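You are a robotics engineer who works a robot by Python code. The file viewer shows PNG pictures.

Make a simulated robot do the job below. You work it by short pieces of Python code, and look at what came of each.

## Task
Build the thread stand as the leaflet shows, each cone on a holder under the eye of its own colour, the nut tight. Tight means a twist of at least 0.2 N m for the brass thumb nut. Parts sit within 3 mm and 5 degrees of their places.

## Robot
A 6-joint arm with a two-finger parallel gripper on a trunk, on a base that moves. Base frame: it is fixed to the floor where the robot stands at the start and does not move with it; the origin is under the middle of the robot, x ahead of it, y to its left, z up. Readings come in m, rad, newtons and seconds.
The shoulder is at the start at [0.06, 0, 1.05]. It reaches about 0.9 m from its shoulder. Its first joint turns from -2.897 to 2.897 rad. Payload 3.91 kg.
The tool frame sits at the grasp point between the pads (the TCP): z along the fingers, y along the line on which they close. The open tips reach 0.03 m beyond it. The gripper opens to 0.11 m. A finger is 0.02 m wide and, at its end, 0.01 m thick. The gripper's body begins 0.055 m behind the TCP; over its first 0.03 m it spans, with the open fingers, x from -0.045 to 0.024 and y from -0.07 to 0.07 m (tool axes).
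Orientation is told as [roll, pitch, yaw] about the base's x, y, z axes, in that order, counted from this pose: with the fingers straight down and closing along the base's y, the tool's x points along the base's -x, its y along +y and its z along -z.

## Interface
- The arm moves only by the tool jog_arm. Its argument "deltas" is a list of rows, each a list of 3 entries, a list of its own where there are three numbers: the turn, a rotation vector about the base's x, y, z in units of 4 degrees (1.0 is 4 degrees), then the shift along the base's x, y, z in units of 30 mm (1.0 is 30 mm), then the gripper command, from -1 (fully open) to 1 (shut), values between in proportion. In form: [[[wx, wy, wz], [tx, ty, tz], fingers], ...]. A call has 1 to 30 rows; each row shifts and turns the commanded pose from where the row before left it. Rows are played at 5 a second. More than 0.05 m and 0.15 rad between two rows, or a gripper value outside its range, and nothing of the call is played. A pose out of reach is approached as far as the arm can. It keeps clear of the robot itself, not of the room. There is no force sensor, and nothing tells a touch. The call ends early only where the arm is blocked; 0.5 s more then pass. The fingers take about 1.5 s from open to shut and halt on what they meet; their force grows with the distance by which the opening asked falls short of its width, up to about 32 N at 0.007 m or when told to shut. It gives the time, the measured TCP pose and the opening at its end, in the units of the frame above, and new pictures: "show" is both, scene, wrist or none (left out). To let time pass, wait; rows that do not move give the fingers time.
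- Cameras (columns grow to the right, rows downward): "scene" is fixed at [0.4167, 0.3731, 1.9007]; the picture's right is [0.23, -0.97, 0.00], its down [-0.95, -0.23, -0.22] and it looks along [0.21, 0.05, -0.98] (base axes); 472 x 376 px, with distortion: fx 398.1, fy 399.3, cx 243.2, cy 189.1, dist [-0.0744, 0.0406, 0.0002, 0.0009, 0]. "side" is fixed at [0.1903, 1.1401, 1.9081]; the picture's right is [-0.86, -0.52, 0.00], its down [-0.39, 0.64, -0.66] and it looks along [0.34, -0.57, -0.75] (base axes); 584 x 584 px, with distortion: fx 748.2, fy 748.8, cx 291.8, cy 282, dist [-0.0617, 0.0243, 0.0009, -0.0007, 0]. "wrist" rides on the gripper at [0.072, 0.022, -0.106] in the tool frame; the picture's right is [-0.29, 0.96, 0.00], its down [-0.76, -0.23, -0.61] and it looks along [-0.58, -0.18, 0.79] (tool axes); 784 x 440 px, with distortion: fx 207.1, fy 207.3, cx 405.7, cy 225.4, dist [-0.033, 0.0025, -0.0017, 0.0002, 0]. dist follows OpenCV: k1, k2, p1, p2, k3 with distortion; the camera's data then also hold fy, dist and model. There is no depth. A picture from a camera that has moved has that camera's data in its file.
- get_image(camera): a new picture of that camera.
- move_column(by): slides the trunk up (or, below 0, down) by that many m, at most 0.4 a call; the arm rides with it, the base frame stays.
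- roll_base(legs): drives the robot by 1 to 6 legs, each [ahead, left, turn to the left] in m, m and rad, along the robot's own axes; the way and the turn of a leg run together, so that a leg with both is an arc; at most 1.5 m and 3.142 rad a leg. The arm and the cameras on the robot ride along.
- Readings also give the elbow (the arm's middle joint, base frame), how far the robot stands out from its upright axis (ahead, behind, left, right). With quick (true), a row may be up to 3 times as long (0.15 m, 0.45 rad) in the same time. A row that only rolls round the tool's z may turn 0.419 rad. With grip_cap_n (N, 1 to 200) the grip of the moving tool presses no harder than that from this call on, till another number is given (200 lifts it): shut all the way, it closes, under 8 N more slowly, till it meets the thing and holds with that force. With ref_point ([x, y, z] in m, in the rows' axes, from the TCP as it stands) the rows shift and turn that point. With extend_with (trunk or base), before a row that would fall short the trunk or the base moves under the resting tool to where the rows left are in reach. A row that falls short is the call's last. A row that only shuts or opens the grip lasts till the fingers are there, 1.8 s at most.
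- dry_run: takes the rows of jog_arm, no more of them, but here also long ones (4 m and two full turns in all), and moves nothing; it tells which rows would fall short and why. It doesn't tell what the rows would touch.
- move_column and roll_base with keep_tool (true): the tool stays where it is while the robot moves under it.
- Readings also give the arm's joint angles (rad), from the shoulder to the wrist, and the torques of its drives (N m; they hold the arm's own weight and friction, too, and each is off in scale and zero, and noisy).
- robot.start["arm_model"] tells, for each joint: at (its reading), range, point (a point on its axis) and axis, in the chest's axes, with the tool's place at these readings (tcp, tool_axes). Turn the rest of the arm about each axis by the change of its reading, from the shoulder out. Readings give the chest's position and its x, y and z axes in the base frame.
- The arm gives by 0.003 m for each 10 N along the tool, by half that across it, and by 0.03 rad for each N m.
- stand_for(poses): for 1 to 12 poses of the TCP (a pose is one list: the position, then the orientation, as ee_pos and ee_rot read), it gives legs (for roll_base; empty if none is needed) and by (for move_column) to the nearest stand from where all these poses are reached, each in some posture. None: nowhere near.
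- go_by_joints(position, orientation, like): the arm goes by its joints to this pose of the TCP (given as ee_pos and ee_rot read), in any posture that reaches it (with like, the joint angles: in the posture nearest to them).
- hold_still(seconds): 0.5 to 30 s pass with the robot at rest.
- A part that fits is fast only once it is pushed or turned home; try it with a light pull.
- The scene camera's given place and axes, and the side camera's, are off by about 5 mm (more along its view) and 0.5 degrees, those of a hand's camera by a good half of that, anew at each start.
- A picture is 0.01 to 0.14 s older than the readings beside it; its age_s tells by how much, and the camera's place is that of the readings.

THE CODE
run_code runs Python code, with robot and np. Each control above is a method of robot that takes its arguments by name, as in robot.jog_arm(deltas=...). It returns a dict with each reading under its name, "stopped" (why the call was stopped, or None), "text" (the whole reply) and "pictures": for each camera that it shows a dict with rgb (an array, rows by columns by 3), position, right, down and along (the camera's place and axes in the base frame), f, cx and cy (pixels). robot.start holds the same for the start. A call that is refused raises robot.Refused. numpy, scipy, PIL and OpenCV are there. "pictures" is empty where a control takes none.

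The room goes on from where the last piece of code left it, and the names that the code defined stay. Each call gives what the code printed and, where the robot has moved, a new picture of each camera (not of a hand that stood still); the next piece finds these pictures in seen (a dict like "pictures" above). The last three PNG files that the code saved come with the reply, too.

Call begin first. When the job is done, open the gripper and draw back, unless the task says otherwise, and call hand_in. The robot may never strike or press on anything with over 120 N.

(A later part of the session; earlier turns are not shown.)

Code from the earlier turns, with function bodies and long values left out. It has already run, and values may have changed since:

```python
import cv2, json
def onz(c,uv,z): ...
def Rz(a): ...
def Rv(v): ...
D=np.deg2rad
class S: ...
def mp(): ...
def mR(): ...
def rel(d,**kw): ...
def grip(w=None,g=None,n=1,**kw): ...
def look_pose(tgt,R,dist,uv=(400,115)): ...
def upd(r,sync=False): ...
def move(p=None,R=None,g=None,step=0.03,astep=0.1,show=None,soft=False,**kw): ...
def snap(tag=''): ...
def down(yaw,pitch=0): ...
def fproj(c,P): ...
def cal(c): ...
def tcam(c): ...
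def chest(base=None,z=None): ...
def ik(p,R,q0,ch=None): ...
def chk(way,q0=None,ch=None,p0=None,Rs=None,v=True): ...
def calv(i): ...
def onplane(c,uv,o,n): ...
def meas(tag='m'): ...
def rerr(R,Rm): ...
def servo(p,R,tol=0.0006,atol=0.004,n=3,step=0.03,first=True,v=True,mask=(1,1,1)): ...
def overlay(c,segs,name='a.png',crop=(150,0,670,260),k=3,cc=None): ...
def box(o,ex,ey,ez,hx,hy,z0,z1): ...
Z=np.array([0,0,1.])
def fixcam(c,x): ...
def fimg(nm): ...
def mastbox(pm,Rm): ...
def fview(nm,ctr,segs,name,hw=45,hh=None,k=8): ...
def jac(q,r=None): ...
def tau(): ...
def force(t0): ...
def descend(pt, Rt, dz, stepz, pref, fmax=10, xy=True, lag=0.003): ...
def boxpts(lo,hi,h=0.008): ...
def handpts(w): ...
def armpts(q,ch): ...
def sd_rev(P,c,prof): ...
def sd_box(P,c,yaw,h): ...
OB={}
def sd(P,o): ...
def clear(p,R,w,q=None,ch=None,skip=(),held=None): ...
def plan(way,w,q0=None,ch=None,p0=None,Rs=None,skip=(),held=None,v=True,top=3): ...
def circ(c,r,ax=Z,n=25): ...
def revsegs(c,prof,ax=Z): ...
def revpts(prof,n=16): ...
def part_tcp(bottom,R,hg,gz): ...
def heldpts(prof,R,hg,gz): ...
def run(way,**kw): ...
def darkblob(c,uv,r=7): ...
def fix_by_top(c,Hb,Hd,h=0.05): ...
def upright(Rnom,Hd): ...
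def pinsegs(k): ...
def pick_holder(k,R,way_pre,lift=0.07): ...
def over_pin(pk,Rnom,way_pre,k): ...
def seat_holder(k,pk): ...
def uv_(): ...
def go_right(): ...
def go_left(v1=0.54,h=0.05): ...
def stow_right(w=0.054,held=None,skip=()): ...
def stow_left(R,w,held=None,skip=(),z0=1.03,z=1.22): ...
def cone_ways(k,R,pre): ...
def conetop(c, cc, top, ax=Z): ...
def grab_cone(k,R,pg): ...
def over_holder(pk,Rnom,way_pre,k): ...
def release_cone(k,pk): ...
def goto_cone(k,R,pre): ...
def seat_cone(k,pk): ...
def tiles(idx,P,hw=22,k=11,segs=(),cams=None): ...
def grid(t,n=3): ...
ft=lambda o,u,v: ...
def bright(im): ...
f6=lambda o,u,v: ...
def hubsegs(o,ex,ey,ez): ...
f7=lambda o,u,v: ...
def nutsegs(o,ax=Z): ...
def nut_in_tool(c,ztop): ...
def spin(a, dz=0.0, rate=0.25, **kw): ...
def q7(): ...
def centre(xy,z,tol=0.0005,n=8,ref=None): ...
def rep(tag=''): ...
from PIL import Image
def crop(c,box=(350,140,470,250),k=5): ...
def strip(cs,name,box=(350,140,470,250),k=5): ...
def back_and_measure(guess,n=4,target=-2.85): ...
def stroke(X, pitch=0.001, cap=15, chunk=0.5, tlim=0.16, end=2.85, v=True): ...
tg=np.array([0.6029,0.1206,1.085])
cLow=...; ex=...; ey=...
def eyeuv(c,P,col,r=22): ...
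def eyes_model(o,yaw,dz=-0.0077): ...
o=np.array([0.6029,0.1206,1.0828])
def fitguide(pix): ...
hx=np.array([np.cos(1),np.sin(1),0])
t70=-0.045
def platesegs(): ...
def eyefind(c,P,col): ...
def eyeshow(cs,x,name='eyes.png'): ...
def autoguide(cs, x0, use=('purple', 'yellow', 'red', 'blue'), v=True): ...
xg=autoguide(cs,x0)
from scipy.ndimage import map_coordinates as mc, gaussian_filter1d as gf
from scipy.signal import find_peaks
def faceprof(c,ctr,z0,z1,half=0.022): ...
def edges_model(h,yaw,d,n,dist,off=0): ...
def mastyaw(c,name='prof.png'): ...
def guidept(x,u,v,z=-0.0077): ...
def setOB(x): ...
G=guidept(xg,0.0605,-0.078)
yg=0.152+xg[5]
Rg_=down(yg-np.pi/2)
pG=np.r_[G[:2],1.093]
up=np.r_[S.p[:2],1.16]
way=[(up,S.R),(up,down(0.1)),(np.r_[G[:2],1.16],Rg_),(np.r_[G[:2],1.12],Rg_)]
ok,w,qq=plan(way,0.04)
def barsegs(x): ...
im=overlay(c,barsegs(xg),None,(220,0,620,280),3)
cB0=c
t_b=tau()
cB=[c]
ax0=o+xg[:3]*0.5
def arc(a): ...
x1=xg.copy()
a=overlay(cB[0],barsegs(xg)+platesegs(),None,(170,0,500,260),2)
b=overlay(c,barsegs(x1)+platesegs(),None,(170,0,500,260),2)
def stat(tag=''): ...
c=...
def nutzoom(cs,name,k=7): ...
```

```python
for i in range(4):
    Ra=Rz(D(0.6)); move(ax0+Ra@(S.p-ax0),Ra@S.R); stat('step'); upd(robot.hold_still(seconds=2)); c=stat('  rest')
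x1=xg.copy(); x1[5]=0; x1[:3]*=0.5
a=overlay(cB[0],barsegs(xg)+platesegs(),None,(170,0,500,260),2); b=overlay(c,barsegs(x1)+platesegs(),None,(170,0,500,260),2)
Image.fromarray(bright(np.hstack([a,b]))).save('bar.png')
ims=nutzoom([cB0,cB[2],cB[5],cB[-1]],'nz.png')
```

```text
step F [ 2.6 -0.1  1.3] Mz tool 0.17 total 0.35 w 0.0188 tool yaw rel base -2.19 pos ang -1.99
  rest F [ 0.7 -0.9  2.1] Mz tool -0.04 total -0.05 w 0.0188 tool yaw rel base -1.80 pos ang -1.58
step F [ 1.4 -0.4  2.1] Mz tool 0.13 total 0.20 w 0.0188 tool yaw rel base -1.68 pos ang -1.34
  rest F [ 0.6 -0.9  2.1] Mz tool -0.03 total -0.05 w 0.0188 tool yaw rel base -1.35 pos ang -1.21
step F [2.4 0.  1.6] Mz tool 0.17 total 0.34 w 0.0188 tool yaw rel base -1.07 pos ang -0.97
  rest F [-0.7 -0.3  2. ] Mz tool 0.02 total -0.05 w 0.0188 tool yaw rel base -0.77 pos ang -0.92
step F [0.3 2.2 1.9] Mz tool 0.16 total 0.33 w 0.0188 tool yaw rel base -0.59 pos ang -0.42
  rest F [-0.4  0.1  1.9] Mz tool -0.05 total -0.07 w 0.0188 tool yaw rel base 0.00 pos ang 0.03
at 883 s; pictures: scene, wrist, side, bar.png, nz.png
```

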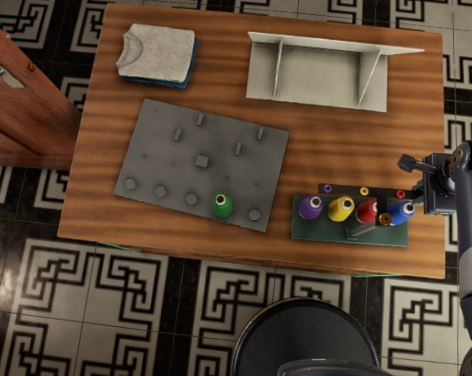

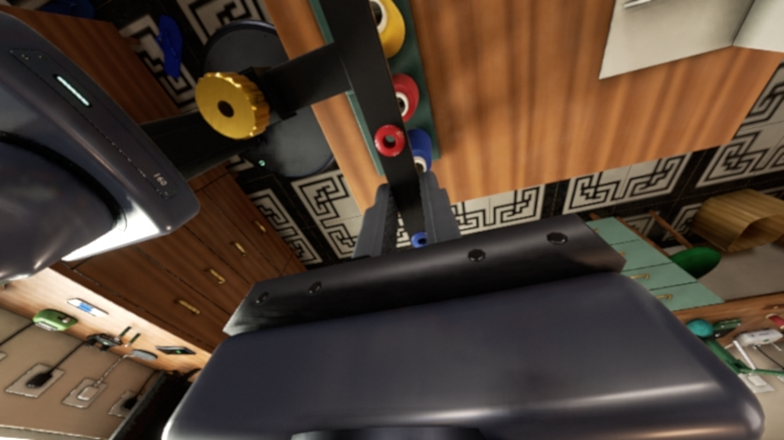

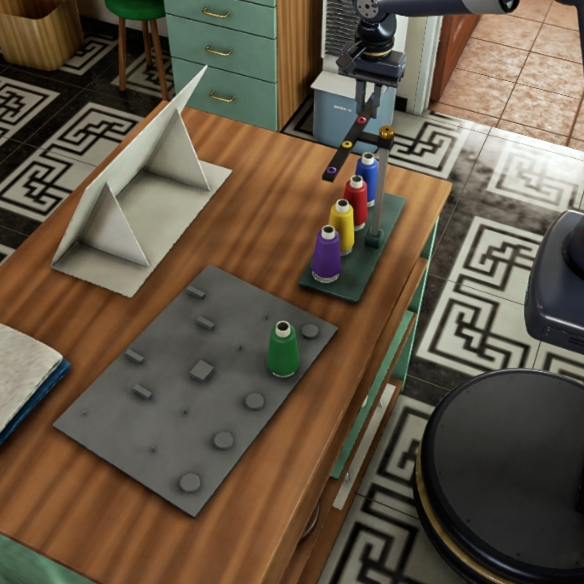

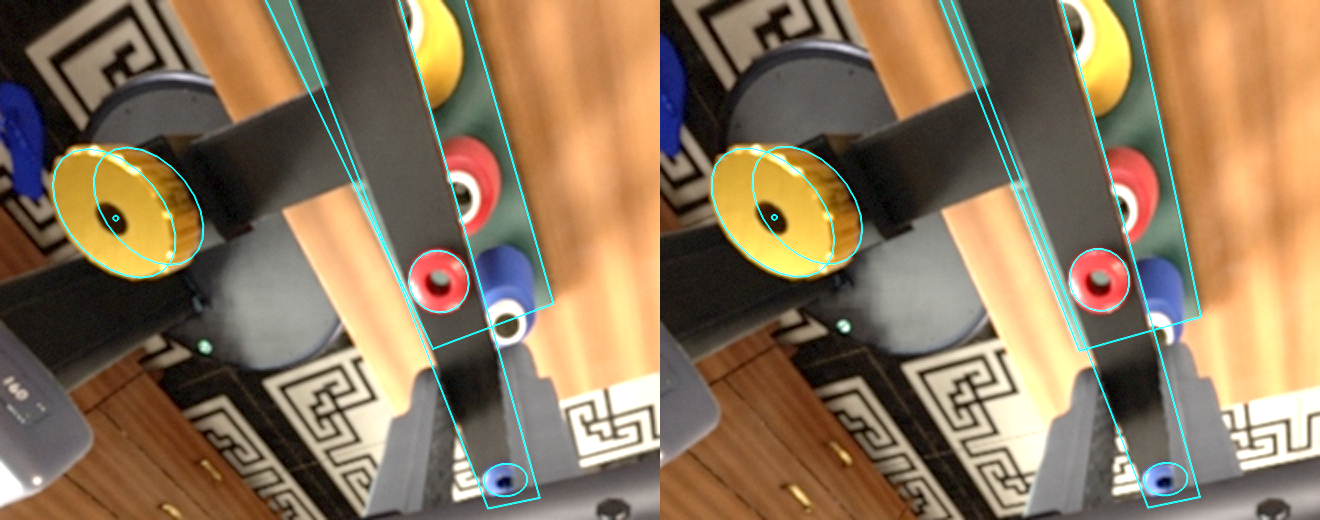

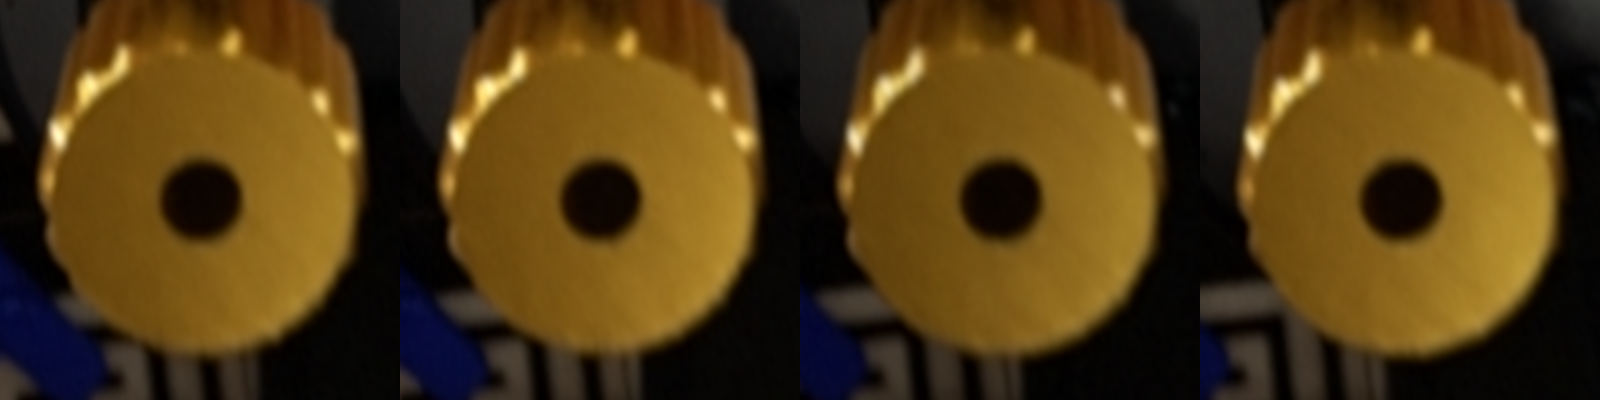

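```python
for i in range(3):
    Ra=Rz(D(0.5)); move(ax0+Ra@(S.p-ax0),Ra@S.R); stat('step'); upd(robot.hold_still(seconds=2)); c=stat('  rest')
grip(0.04,n=2)
rel([0,0,0.03],step=0.01)
x1=np.r_[0,0,0,0,0,D(1.5)]; setOB(x1)
pt=np.array([0.6029,0.1206,1.16]); Rn=down(-1.75)
way=[(np.r_[S.p[:2],1.16],S.R),(pt,Rn)]
ok,w,qq=plan(way,0.04); assert ok and w>0.008
run(way,step=0.02)
ref=np.array([-0.0002,0.0001,0.0185])
move(S.p+Z*(1.0982+0.0185+0.02-mp()[2]),step=0.015)
centre([0.6029,0.1206],1.0982+0.02,tol=0.001,n=3,ref=ref)
cs=[meas()[2]]
rel([0,0,-0.02],step=0.008)
cs.append(meas()[2]); spin(0.9); cs.append(meas()[2]); spin(-1.8); cs.append(meas()[2]); spin(0.8); cs.append(meas()[2])
xg=autoguide(cs,x1); eyeshow(cs,xg); print(q7())
```

```text
step F [1.8 0.6 1.6] Mz tool 0.16 total 0.33 w 0.0188 tool yaw rel base 0.17 pos ang 0.29
  rest F [-0.7 -0.1  2. ] Mz tool -0.02 total -0.08 w 0.0188 tool yaw rel base 0.59 pos ang 0.51
step F [1.6 0.4 1.5] Mz tool 0.18 total 0.32 w 0.0188 tool yaw rel base 0.72 pos ang 0.44
  rest F [-0.5 -0.   2. ] Mz tool -0.02 total -0.06 w 0.0188 tool yaw rel base 1.00 pos ang 0.47
step F [1.7 0.6 1.7] Mz tool 0.17 total 0.33 w 0.0188 tool yaw rel base 1.11 pos ang 0.91
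  rest F [ 0.5 -0.6  2.3] Mz tool -0.03 total -0.04 w 0.0188 tool yaw rel base 1.45 pos ang 1.47
  q [0.15 0.58 1.15 0.01 1.4  1.38] |q5|>1.35 lim 0.60 err 0.0000 [('finger-bar', 36), ('finger-nut', 62), ('finger-hub', 65)]
  q [ 0.    0.4   1.42 -0.    1.32  1.88] |q5|>1.32 lim 0.63 err 0.0000 [('finger-nut', 32), ('finger-stud', 36), ('finger-hub', 48)]
 c 0 [ 1.33  0.24 -0.24] [ 0.25 -0.05]
 c 1 [ 0.39 -0.4   0.88] [ 0.27 -0.04]
yellow [64.5 -0.5  0.5] | red [43.6 -1.   0.5] | yellow [71.2 -0.5  1.5] | red [45.9 -2.   1.5] | purple [65.   0.  -0.5] | yellow [82.6  0.5  1. ] | red [62.7  0.   1.5] | blue [57.  -2.   3.5] | yellow [53.5  0.5 -0.5] | yellow [72.3 -1.   0.5] | red [43.4 -0.5  0.5] | 
shift [-0.73  0.21  0.09] rot deg [0.12 0.2  1.02] rms 0.46
1.773
at 902 s; pictures: scene, wrist, side, eyes.png
```

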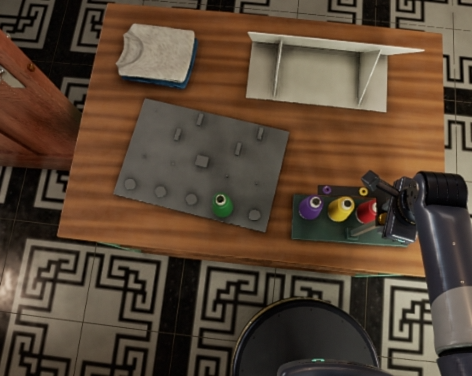

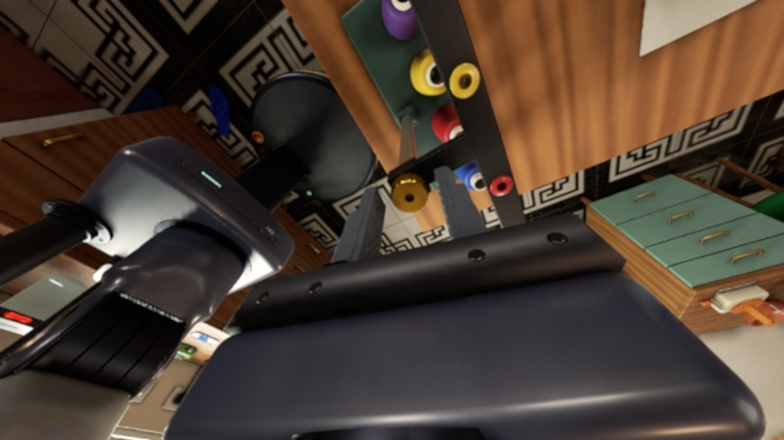

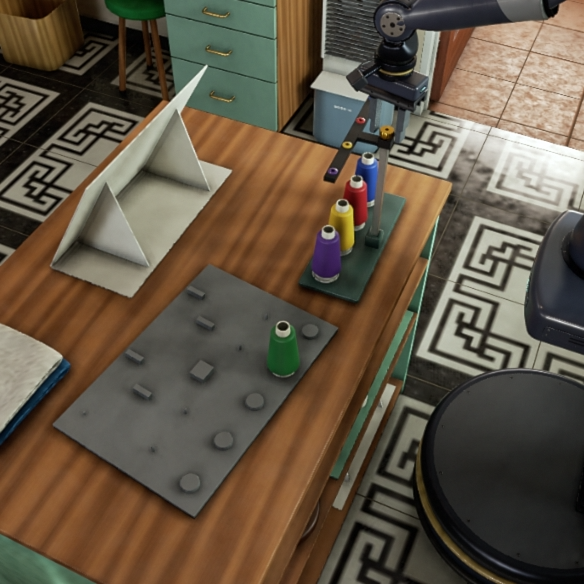

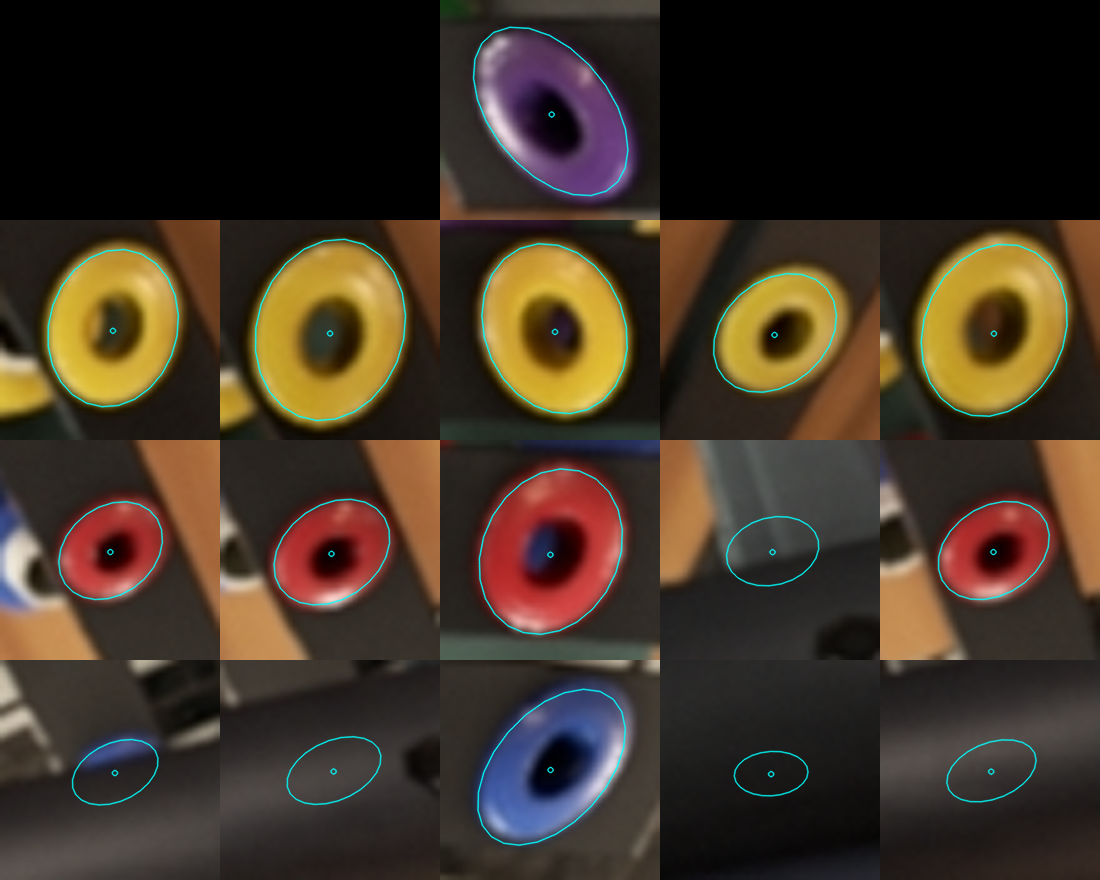

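```python
centre([0.6027,0.1206],1.0982,tol=0.0006,n=5,ref=ref)
B=[]
for i in range(3):
    spin(0.015); B.append(tau()[-1])
print('free',B)
grip(g=1,grip_cap_n=200)
c0=meas()[2]; print('w',S.r['width'],'t7',tau()[-1]-t70, S.r['clock'])
for i in range(7):
    spin(0.06 if i==0 else 0.12); t=tau()[-1]-t70
    print(i,'q7 %.3f'%q7(),'tq %.2f'%t,'lag %.4f'%(rerr(S.R,mR())@S.R[:,2]),'w',S.r['width'],S.r['clock'])
    if t>0.41: break
c1=snap('tight')
spin(-0.012); print('eased',tau()[-1]-t70)
grip(0.04,n=2)
cs=[meas()[2]]
spin(2.8-q7()); cs.append(meas()[2])
for a in (-1.0,-0.9,-1.2,-0.9):
    spin(a,rate=0.35); cs.append(meas()[2])
xg=autoguide(cs,np.r_[0,0,0,0,0,D(-1)]); eyeshow(cs,xg)
ims=[bright(cv2.resize(c['rgb'][166:220,382:436],None,fx=10,fy=10,interpolation=cv2.INTER_CUBIC)) for c in (c0,c1)]
Image.fromarray(np.hstack(ims)).save('ribs.png')
im=overlay(cs[1],platesegs(),'pl.png',(250,0,600,200),4)
```

```text
c 0 [ 0.53 -0.73  0.09] [ 0.35 -0.22]
 c 1 [0.64 0.18 0.02] [-0.01 -0.01]
 c 2 [-0.67  0.61  0.76] [ 0.   -0.07]
 c 3 [-0.69  0.61  0.66] [ 0.   -0.06]
 c 4 [ 1.24 -0.31 -0.1 ] [0.06 0.  ]
free [np.float64(-0.05), np.float64(-0.08), np.float64(-0.04)]
w 0.0247 t7 -0.035 906.5
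0 q7 1.874 tq 0.01 lag 0.0100 w 0.0246 907.5
1 q7 1.990 tq -0.07 lag 0.0070 w 0.0236 908.2
2 q7 2.105 tq 0.29 lag 0.0140 w 0.0235 908.8
3 q7 2.222 tq 0.24 lag 0.0180 w 0.0233 909.4
4 q7 2.340 tq 0.33 lag 0.0160 w 0.0233 909.9
5 q7 2.461 tq 0.33 lag 0.0180 w 0.0233 910.4
6 q7 2.580 tq 0.34 lag 0.0190 w 0.0234 910.9
eased -0.05500000000000001
purple [66.9 -1.   4. ] | yellow [86.3 -2.   1.5] | red [67.2 -1.5  0.5] | blue [59.6 -1.   0. ] | purple [61.2  0.5  2. ] | yellow [86.  -0.5  0.5] | red [63.6 -0.5  1. ] | blue [51.2 -0.5  0. ] | yellow [70.6 -3.5  1. ] | red [39.3 -1.5  0. ] | purple [68.3 -1.5 -3.5] | yellow [39.  -1.5 -0.5] | blue [57.9  0.5  0.5] | red [32.3  1.5 -2. ] | blue [54.3 -0.5 -1.5] | 
shift [-0.85 -0.08  0.11] rot deg [ 0.02  0.13 -0.68] rms 0.82
at 917 s; pictures: scene, wrist, side, eyes.png, ribs.png, pl.png
```

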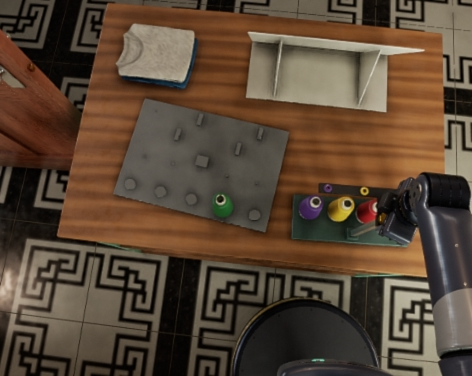

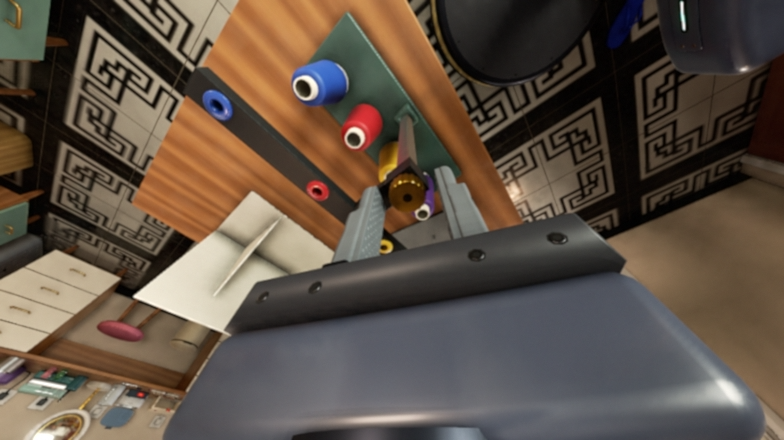

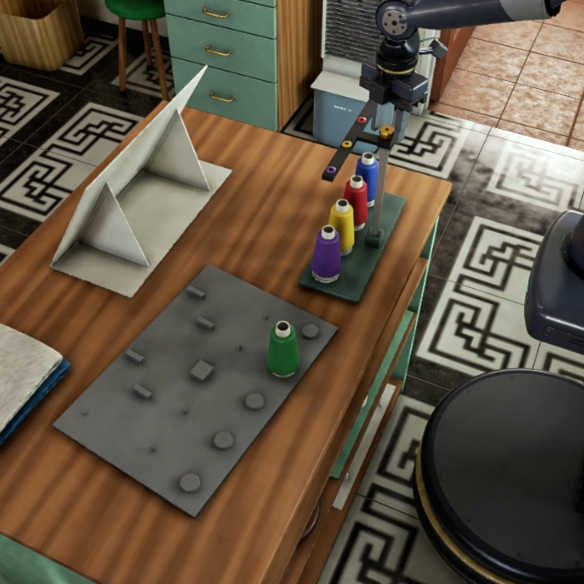

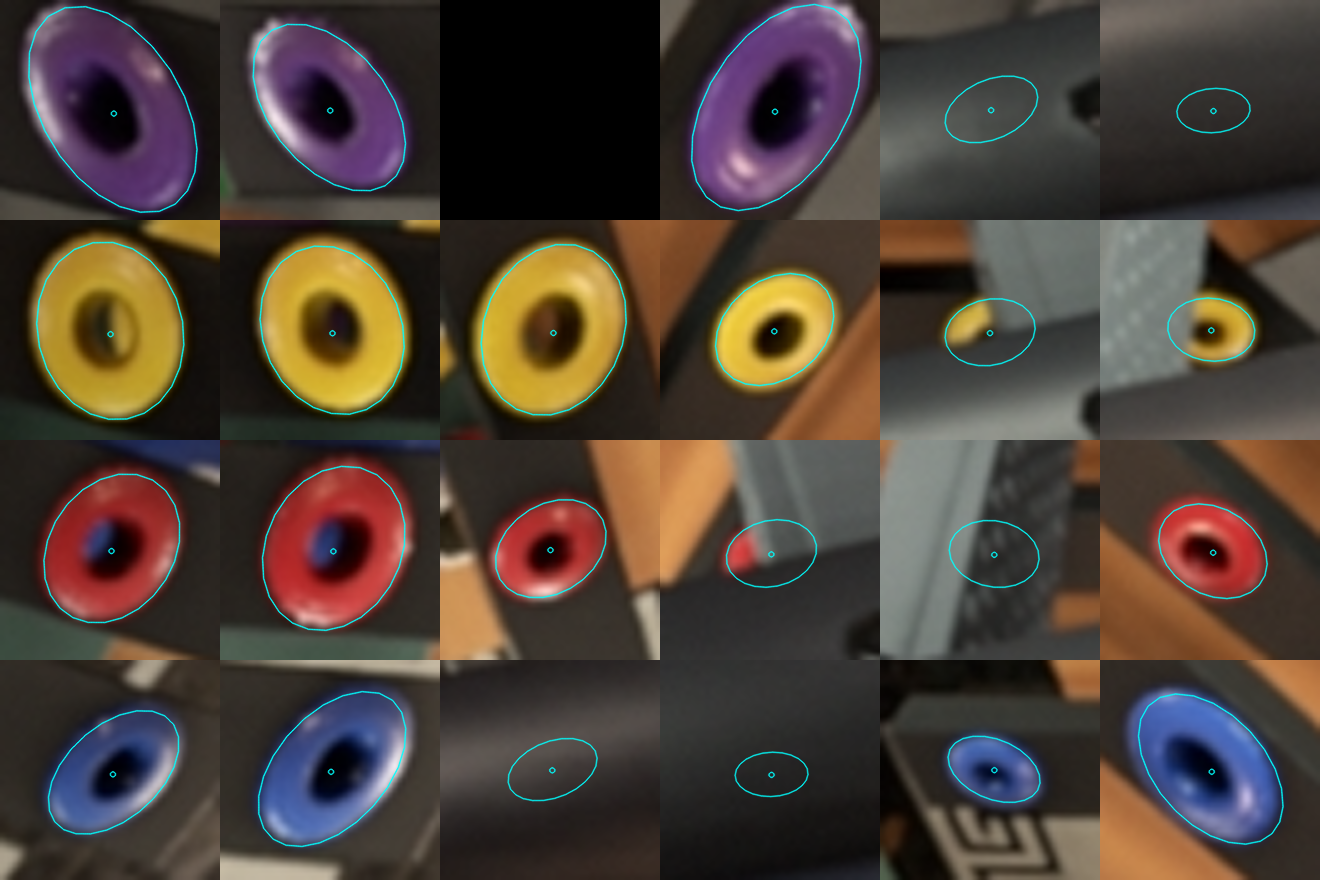

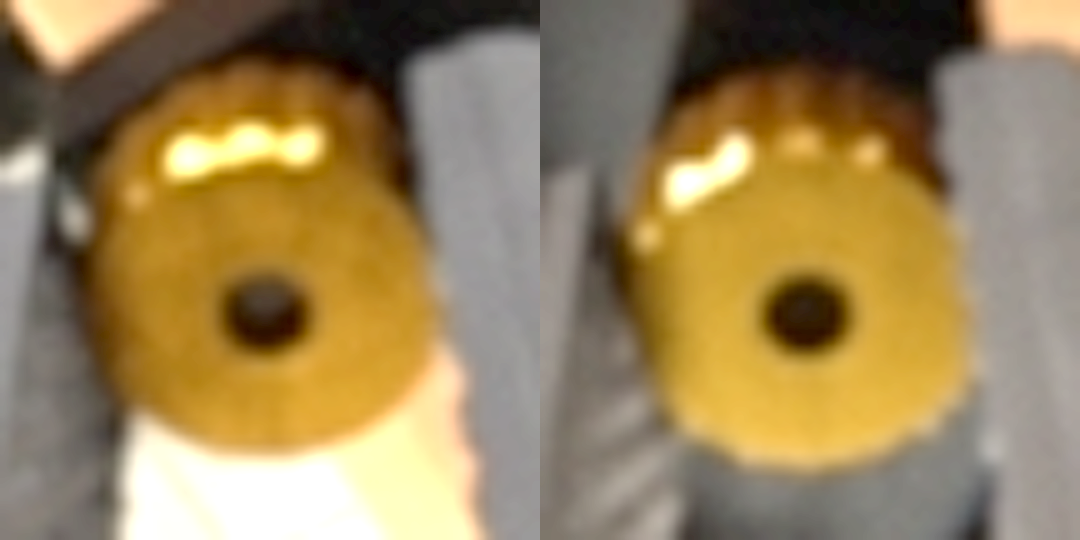

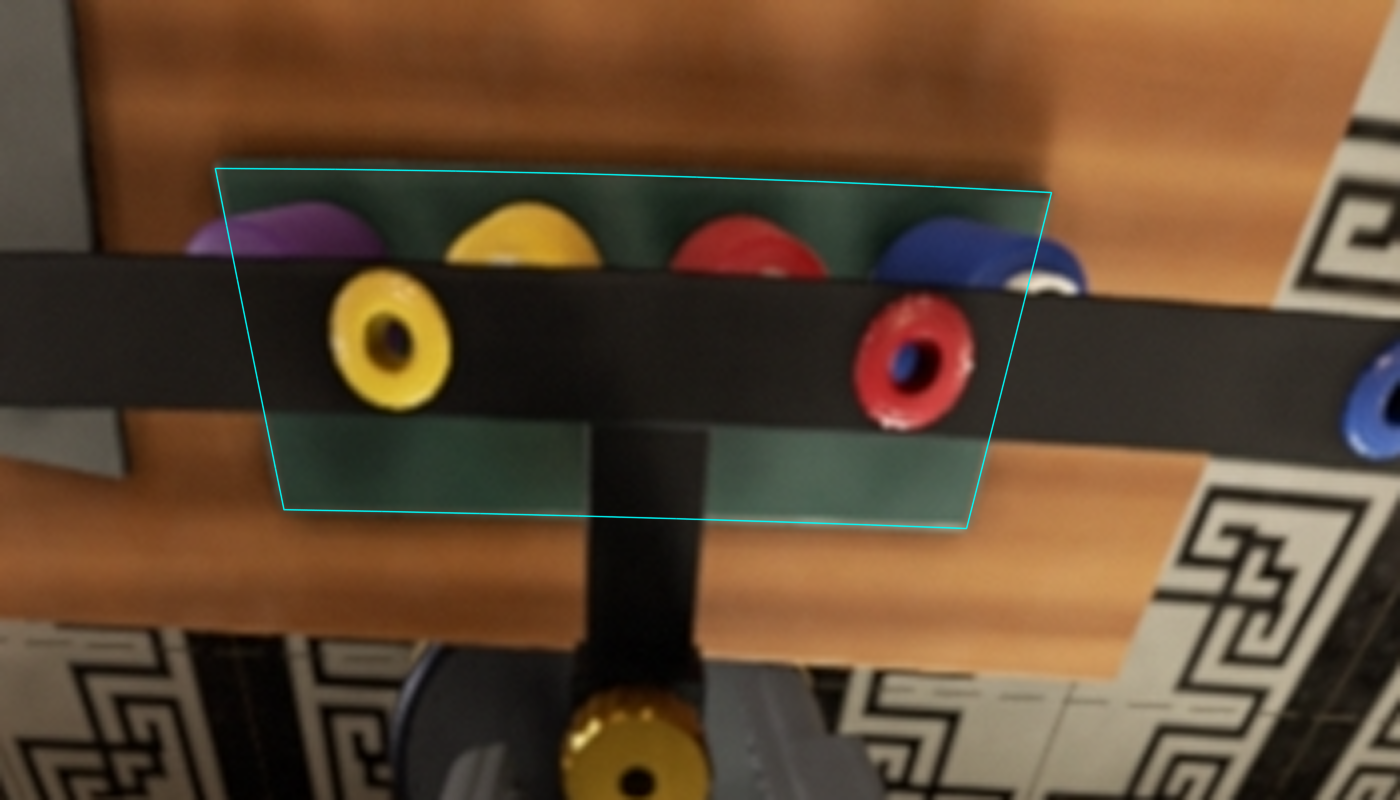

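```python
spin(1.1-q7(),rate=0.35)
centre([0.6027,0.1206],1.0980,tol=0.0007,n=4,ref=ref)
B=[]
for i in range(3):
    spin(0.015); B.append(float(tau()[-1]))
print('free',B)
grip(g=1,grip_cap_n=200)
cR=[snap('r')]; print('w',S.r['width'],'t7',tau()[-1]-t70, S.r['clock'])
for i in range(7):
    spin(0.2); t=tau()[-1]-t70
    print(i,'q7 %.3f'%q7(),'tq %.2f'%t,'lag %.4f'%(rerr(S.R,mR())@S.R[:,2]),'w',S.r['width'],S.r['clock'],'z %.4f'%mp()[2])
    cR.append(snap('r'))
    if t>0.44: break
spin(-0.014); print('eased',tau()[-1]-t70)
grip(0.04,n=2)
cs=[meas()[2]]
spin(2.8-q7()); cs.append(meas()[2])
for a in (-1.0,-0.9,-1.2,-0.9):
    spin(a,rate=0.35); cs.append(meas()[2])
xg=autoguide(cs,np.r_[0,0,0,0,0,D(-2.5)])
ims=[bright(cv2.resize(c['rgb'][166:220,382:436],None,fx=8,fy=8,interpolation=cv2.INTER_CUBIC)) for c in cR]
while len(ims)<8: ims.append(ims[0]*0)
Image.fromarray(np.vstack([np.hstack(ims[:4]),np.hstack(ims[4:8])])).save('ribs.png')
```

```text
c 0 [ 0.81 -0.52 -1.06] [ 0.26 -0.01]
 c 1 [ 0.11  0.68 -0.53] [0.16 0.01]
free [-0.11, -0.09, -0.11]
w 0.0243 t7 -0.035 921.8
0 q7 1.347 tq 0.22 lag 0.0070 w 0.0244 922.9 z 1.1179
1 q7 1.546 tq 0.26 lag 0.0110 w 0.0248 923.5 z 1.1178
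2 q7 1.747 tq 0.15 lag 0.0080 w 0.0246 924.2 z 1.1164
3 q7 1.951 tq 0.01 lag 0.0040 w 0.0234 924.8 z 1.1163
4 q7 2.140 tq 0.43 lag 0.0180 w 0.0233 925.5 z 1.1163
5 q7 2.335 tq 0.53 lag 0.0200 w 0.0233 926.1 z 1.1163
eased -0.065
yellow [80.8  1.  -2.5] | red [53.6  0.5  0.5] | blue [40.6  0.5  0.5] | purple [67.1  0.   1. ] | yellow [87.   0.   1.5] | red [64.2 -0.5  3.5] | blue [56.5 -1.5  3.5] | yellow [71.1 -1.5  1. ] | red [37.  -1.   0.5] | purple [69.2  0.5 -0.5] | yellow [47.3 -0.5  0.5] | blue [45.8 -1.5 -0.5] | red [36.  0. -2.] | blue [60. -1. -3.] | 
shift [-0.72  0.11  0.08] rot deg [-0.05 -0.32 -2.84] rms 1.05
at 933 s; pictures: scene, wrist, side, ribs.png
```

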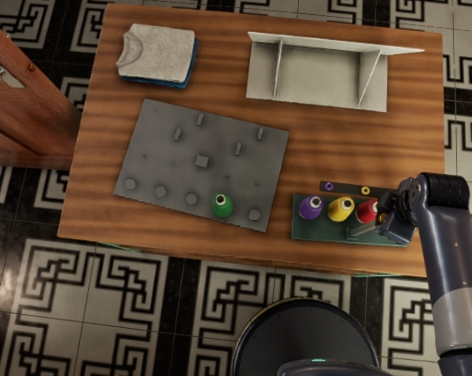

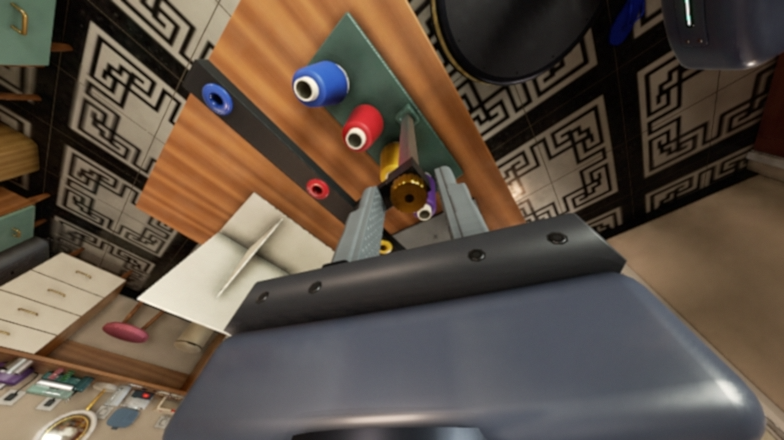

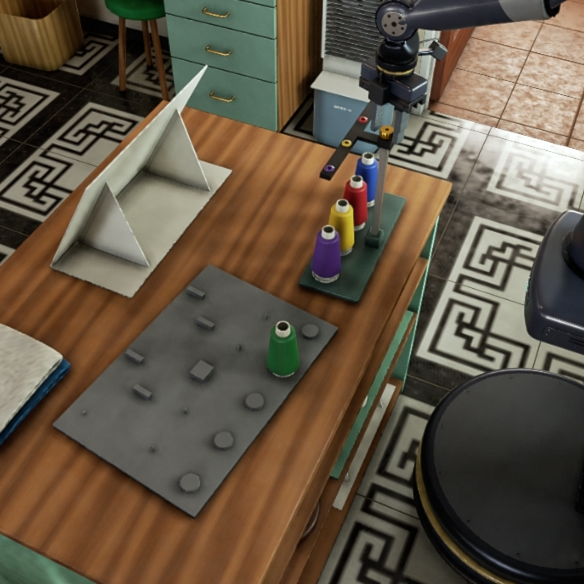

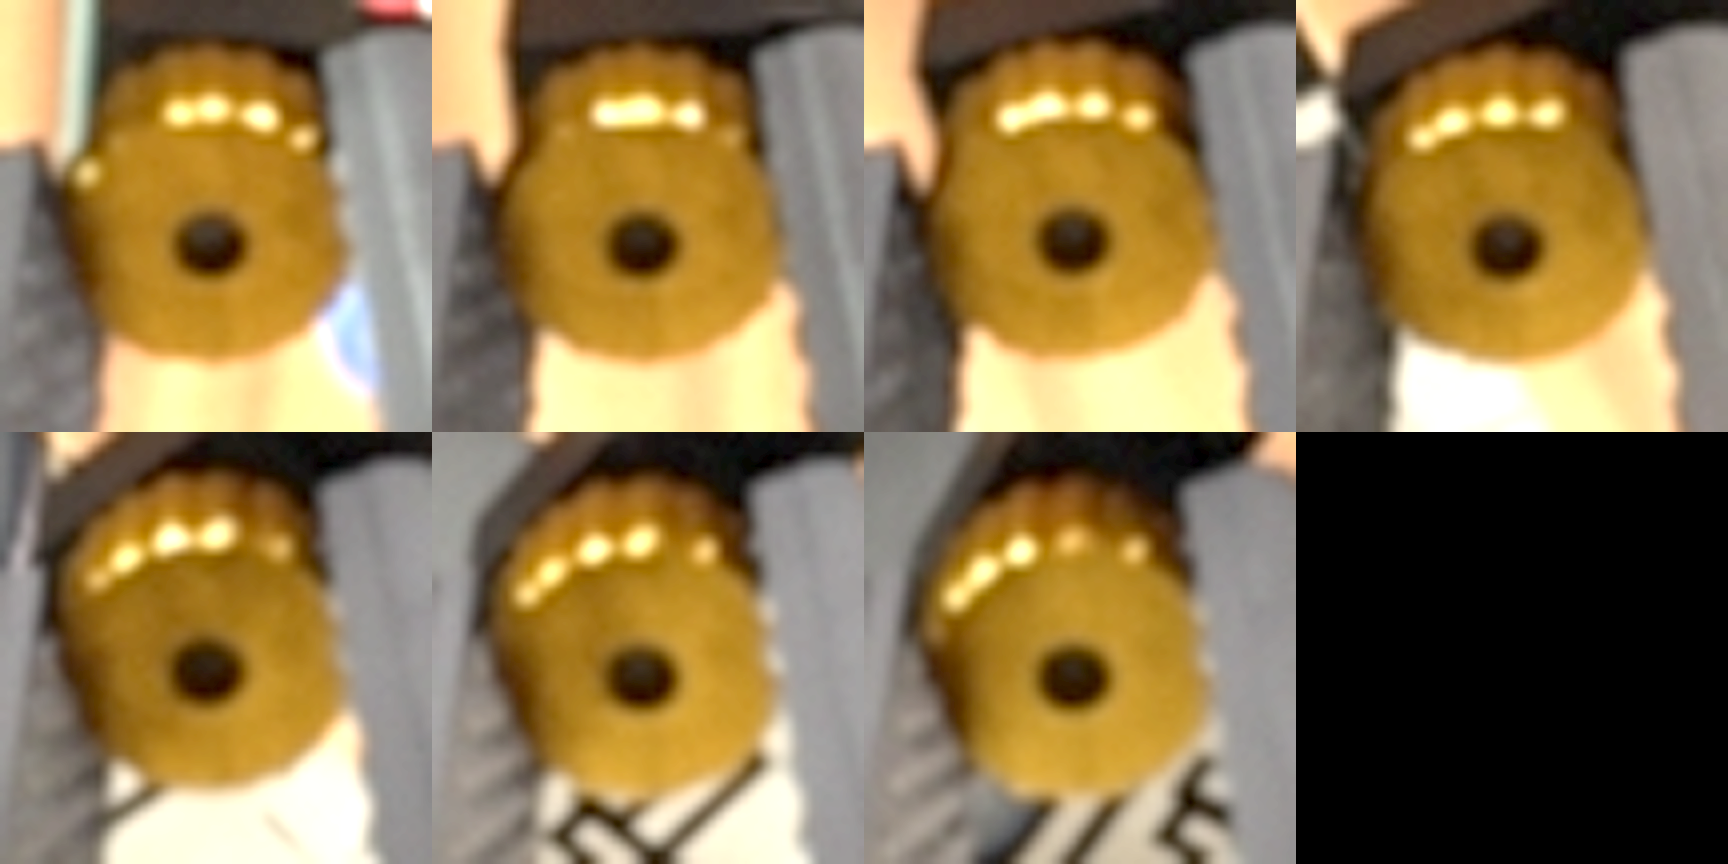

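```python
setOB(xg)
G=guidept(xg,0.0605,-0.078); yg=0.152+xg[5]; Rg_=down(yg-np.pi/2)
pG=np.r_[G[:2],1.093]; up=np.r_[S.p[:2],1.16]
way=[(up,S.R),(up,down(0.1)),(np.r_[G[:2],1.16],Rg_),(np.r_[G[:2],1.12],Rg_)]
ok,w,qq=plan(way,0.04,v=False); print(ok,w); assert ok and w>0.004
run(way,step=0.02,astep=0.14)
pm,Rm,c=servo(way[-1][0],Rg_,tol=0.001,n=3,first=False)
rel([0,0,-0.027],step=0.008)
pm,Rm,c=servo(pG,Rg_,tol=0.0007,n=3,first=False); cB0=c
t_b=tau(); ax0=o+xg[:3]*0.5
grip(g=1,grip_cap_n=25)
cB=[]; c=stat('grip')
for i in range(5):
    Ra=Rz(D(0.58)); move(ax0+Ra@(S.p-ax0),Ra@S.R); stat('step'); upd(robot.hold_still(seconds=2)); c=stat('  rest')
x1=np.zeros(6)
a=overlay(cB[0],barsegs(xg)+platesegs(),None,(170,0,500,260),2); b=overlay(c,barsegs(x1)+platesegs(),None,(170,0,500,260),2)
Image.fromarray(bright(np.hstack([a,b]))).save('bar.png')
ims=nutzoom([cB0,cB[-1]],'nz.png')
```

```text
True 0.010427991412116304
  servo 0 [-0.24  2.24 -0.3 ] [ 0.06 -0.45 -0.3 ]
  servo 1 [ 0.9  -2.25 -1.02] [-0.04  0.07 -0.33]
  servo 2 [ 0.97 -0.16  0.36] [0.02 0.01 0.2 ]
  servo 3 [ 0.13 -0.49 -0.2 ] [ 0.03 -0.    0.19]
  servo 0 [ 0.01  0.57 -1.46] [ 0.03 -0.02  0.19]
  servo 1 [-0.81 -0.74  0.27] [0.01 0.01 0.26]
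  servo 2 [ 1.05 -0.11  0.02] [ 0.05 -0.    0.21]
  servo 3 [-0.31  0.03 -0.11] [ 0.04 -0.01  0.15]
grip F [-0.2  0.3  0.5] Mz tool -0.04 total -0.04 w 0.0192 tool yaw rel base -2.99 pos ang -2.73
step F [ 2.7  0.9 -0.1] Mz tool 0.14 total 0.39 w 0.0192 tool yaw rel base -2.82 pos ang -2.31
  rest F [ 0.  -0.2  0.3] Mz tool 0.04 total 0.03 w 0.0192 tool yaw rel base -2.42 pos ang -2.31
step F [2.8 0.6 0.1] Mz tool 0.18 total 0.42 w 0.0192 tool yaw rel base -2.26 pos ang -2.71
  rest F [0.2 0.2 0.7] Mz tool -0.01 total 0.02 w 0.0192 tool yaw rel base -1.99 pos ang -1.88
step F [3.  0.8 0. ] Mz tool 0.16 total 0.43 w 0.0192 tool yaw rel base -1.83 pos ang -1.39
  rest F [ 0.  -0.1  0.8] Mz tool -0.04 total -0.04 w 0.0192 tool yaw rel base -1.22 pos ang -1.31
step F [2.8 0.6 0.1] Mz tool 0.17 total 0.40 w 0.0192 tool yaw rel base -1.09 pos ang -1.05
  rest F [0.3 0.1 0.8] Mz tool -0.04 total -0.01 w 0.0192 tool yaw rel base -0.68 pos ang -0.92
step F [2.9 0.7 0.2] Mz tool 0.14 total 0.39 w 0.0192 tool yaw rel base -0.58 pos ang -0.70
  rest F [0.4 0.2 0.9] Mz tool -0.07 total -0.03 w 0.0192 tool yaw rel base -0.21 pos ang -0.26
at 958 s; pictures: scene, wrist, side, bar.png, nz.png
```

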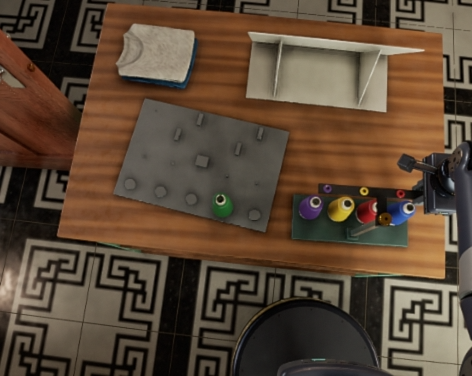

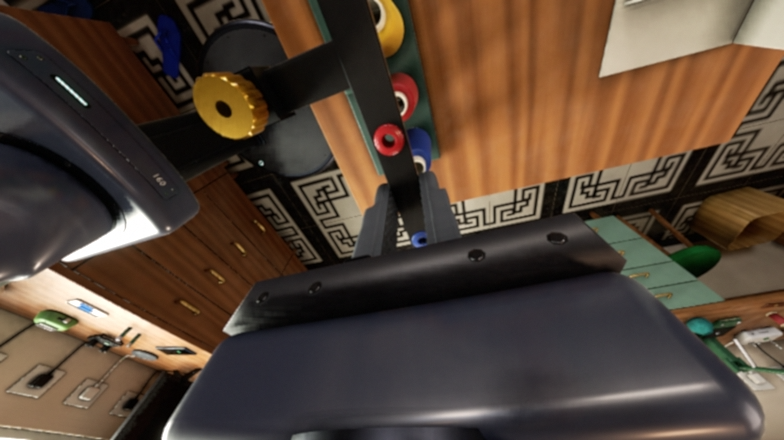

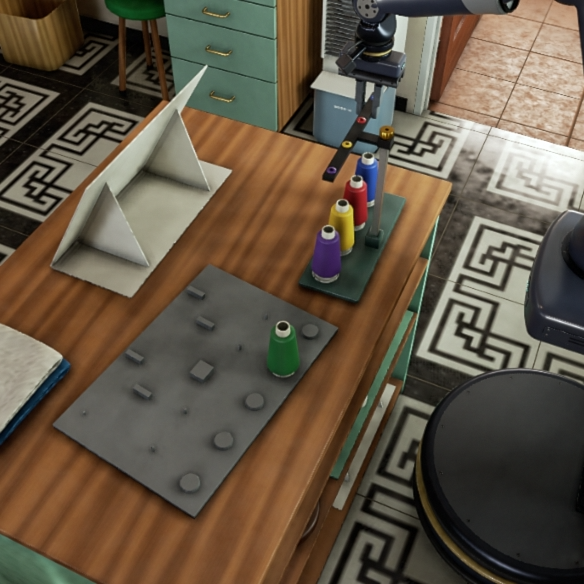

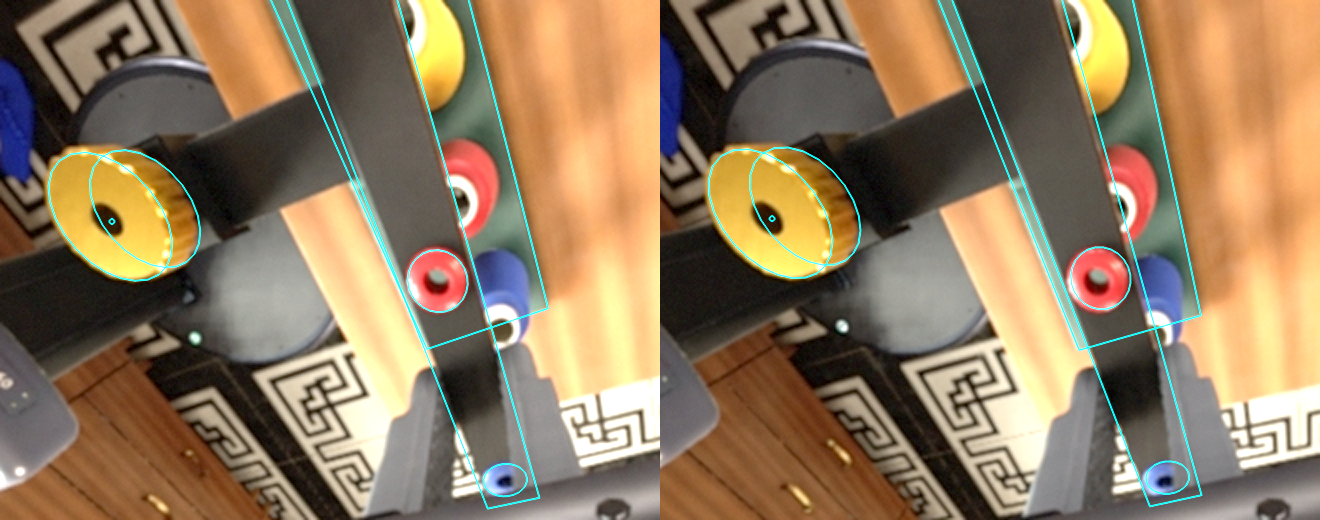

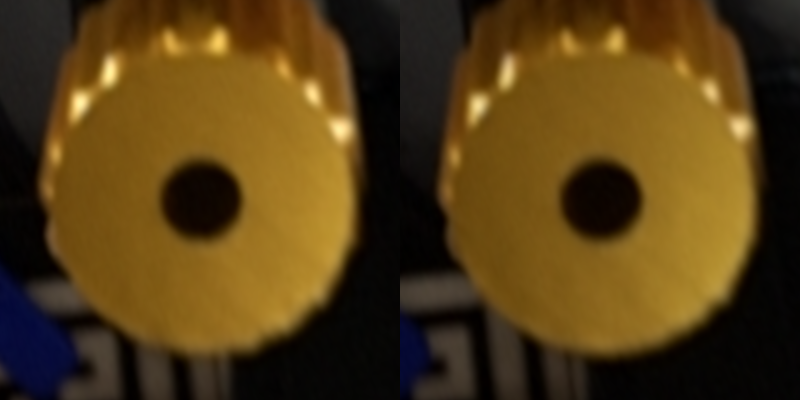

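```python
grip(0.04,n=2)
rel([0,0,0.03],step=0.01)
setOB(np.zeros(6))
move(np.r_[S.p[:2],1.185],step=0.02)
cs=[meas()[2]]
move([0.6029,0.1206,1.185],down(-2.5),step=0.02,astep=0.15); cs.append(meas()[2])
move([0.6029,0.1206,1.185],down(-1.0),step=0.02,astep=0.15); cs.append(meas()[2])
move([0.6029,0.1206,1.185],down(1.0),step=0.02,astep=0.15); cs.append(meas()[2])
xg=autoguide(cs,np.zeros(6))
grip(0.11)
R=down(1.0,D(70)); p=look_pose(tg,R,0.125,(410,125))
way=[(np.r_[p[:2]-0.02*hx[:2],1.19],R),(p-0.02*hx,R),(p,R)]
ok,w,qq=plan(way,0.11,v=False); print(ok,w); assert ok and w>0.02
run(way,step=0.02,astep=0.1)
pm,Rm,c=meas('lowview2'); cLow2=c
u,v=np.round(fproj(cal(c),tg)[0]).astype(int)
a=overlay(c,[],None,(u-50,v-70,u+50,v+45),7); b=overlay(c,hubsegs(o,ex,ey,Z)+nutsegs(o+Z*0.0152),None,(u-50,v-70,u+50,v+45),7)
Image.fromarray(np.hstack([bright(a),b])[::-1,::-1]).save('low.png')
def prof2(c):
    s,im,d,n,dist=faceprof(c,o,1.046,1.060); s2,im2,_,_,_=faceprof(c,o,1.068,1.079)
    for y in (0,-2.7,2.7):
        e=edges_model(0.007,0.152+D(y),d,n,dist); print('  ',y,'ratio %.3f'%((e[1]-e[0])/(e[2]-e[0])))
    for I in (im,im2):
        gr=np.linalg.norm(gf(I.mean(0),4,axis=0,order=1),axis=1); pk=find_peaks(gr,height=0.3)[0]; print([(round(float(s[i])*1000,2),round(float(gr[i]),2)) for i in pk])
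    return np.clip(np.vstack([np.repeat(im2[::-1],3,0),np.repeat(im[::-1],4,0)]),0,255).astype(np.uint8)
Image.fromarray(np.vstack([prof2(cLow),prof2(cLow2)])).save('prof.png')
```

```text
red [56.8 -0.5  0.5] | purple [73.8 -0.5  0.5] | yellow [69.2 -1.   0. ] | red [58.4 -0.5  0. ] | blue [57.3 -1.   1. ] | yellow [48.3 -1.5 -0.5] | blue [46.9  0.  -1.5] | 
shift [-0.5   0.14  0.06] rot deg [ 0.19  0.37 -0.14] rms 0.5
True 0.0311046239423972
   0 ratio 0.507
   -2.7 ratio 0.535
   2.7 ratio 0.480
[(-9.85, 1.74), (-1.1, 2.48), (0.85, 4.01), (9.4, 0.6), (15.0, 0.41), (17.95, 0.54), (19.05, 0.6), (20.7, 1.27)]
[(-17.9, 0.76), (-16.85, 0.68), (0.5, 0.57), (16.35, 2.66), (17.45, 0.57)]
   0 ratio 0.507
   -2.7 ratio 0.534
   2.7 ratio 0.479
[(-9.95, 1.89), (-1.3, 2.34), (0.65, 4.09), (8.6, 0.35), (15.85, 0.46), (18.95, 0.53), (20.65, 1.45)]
[(-21.55, 0.33), (-18.05, 0.94), (-16.95, 0.81), (-0.85, 0.81), (16.05, 4.04), (17.4, 0.33), (19.3, 0.36)]
at 976 s; pictures: scene, wrist, side, low.png, prof.png
```

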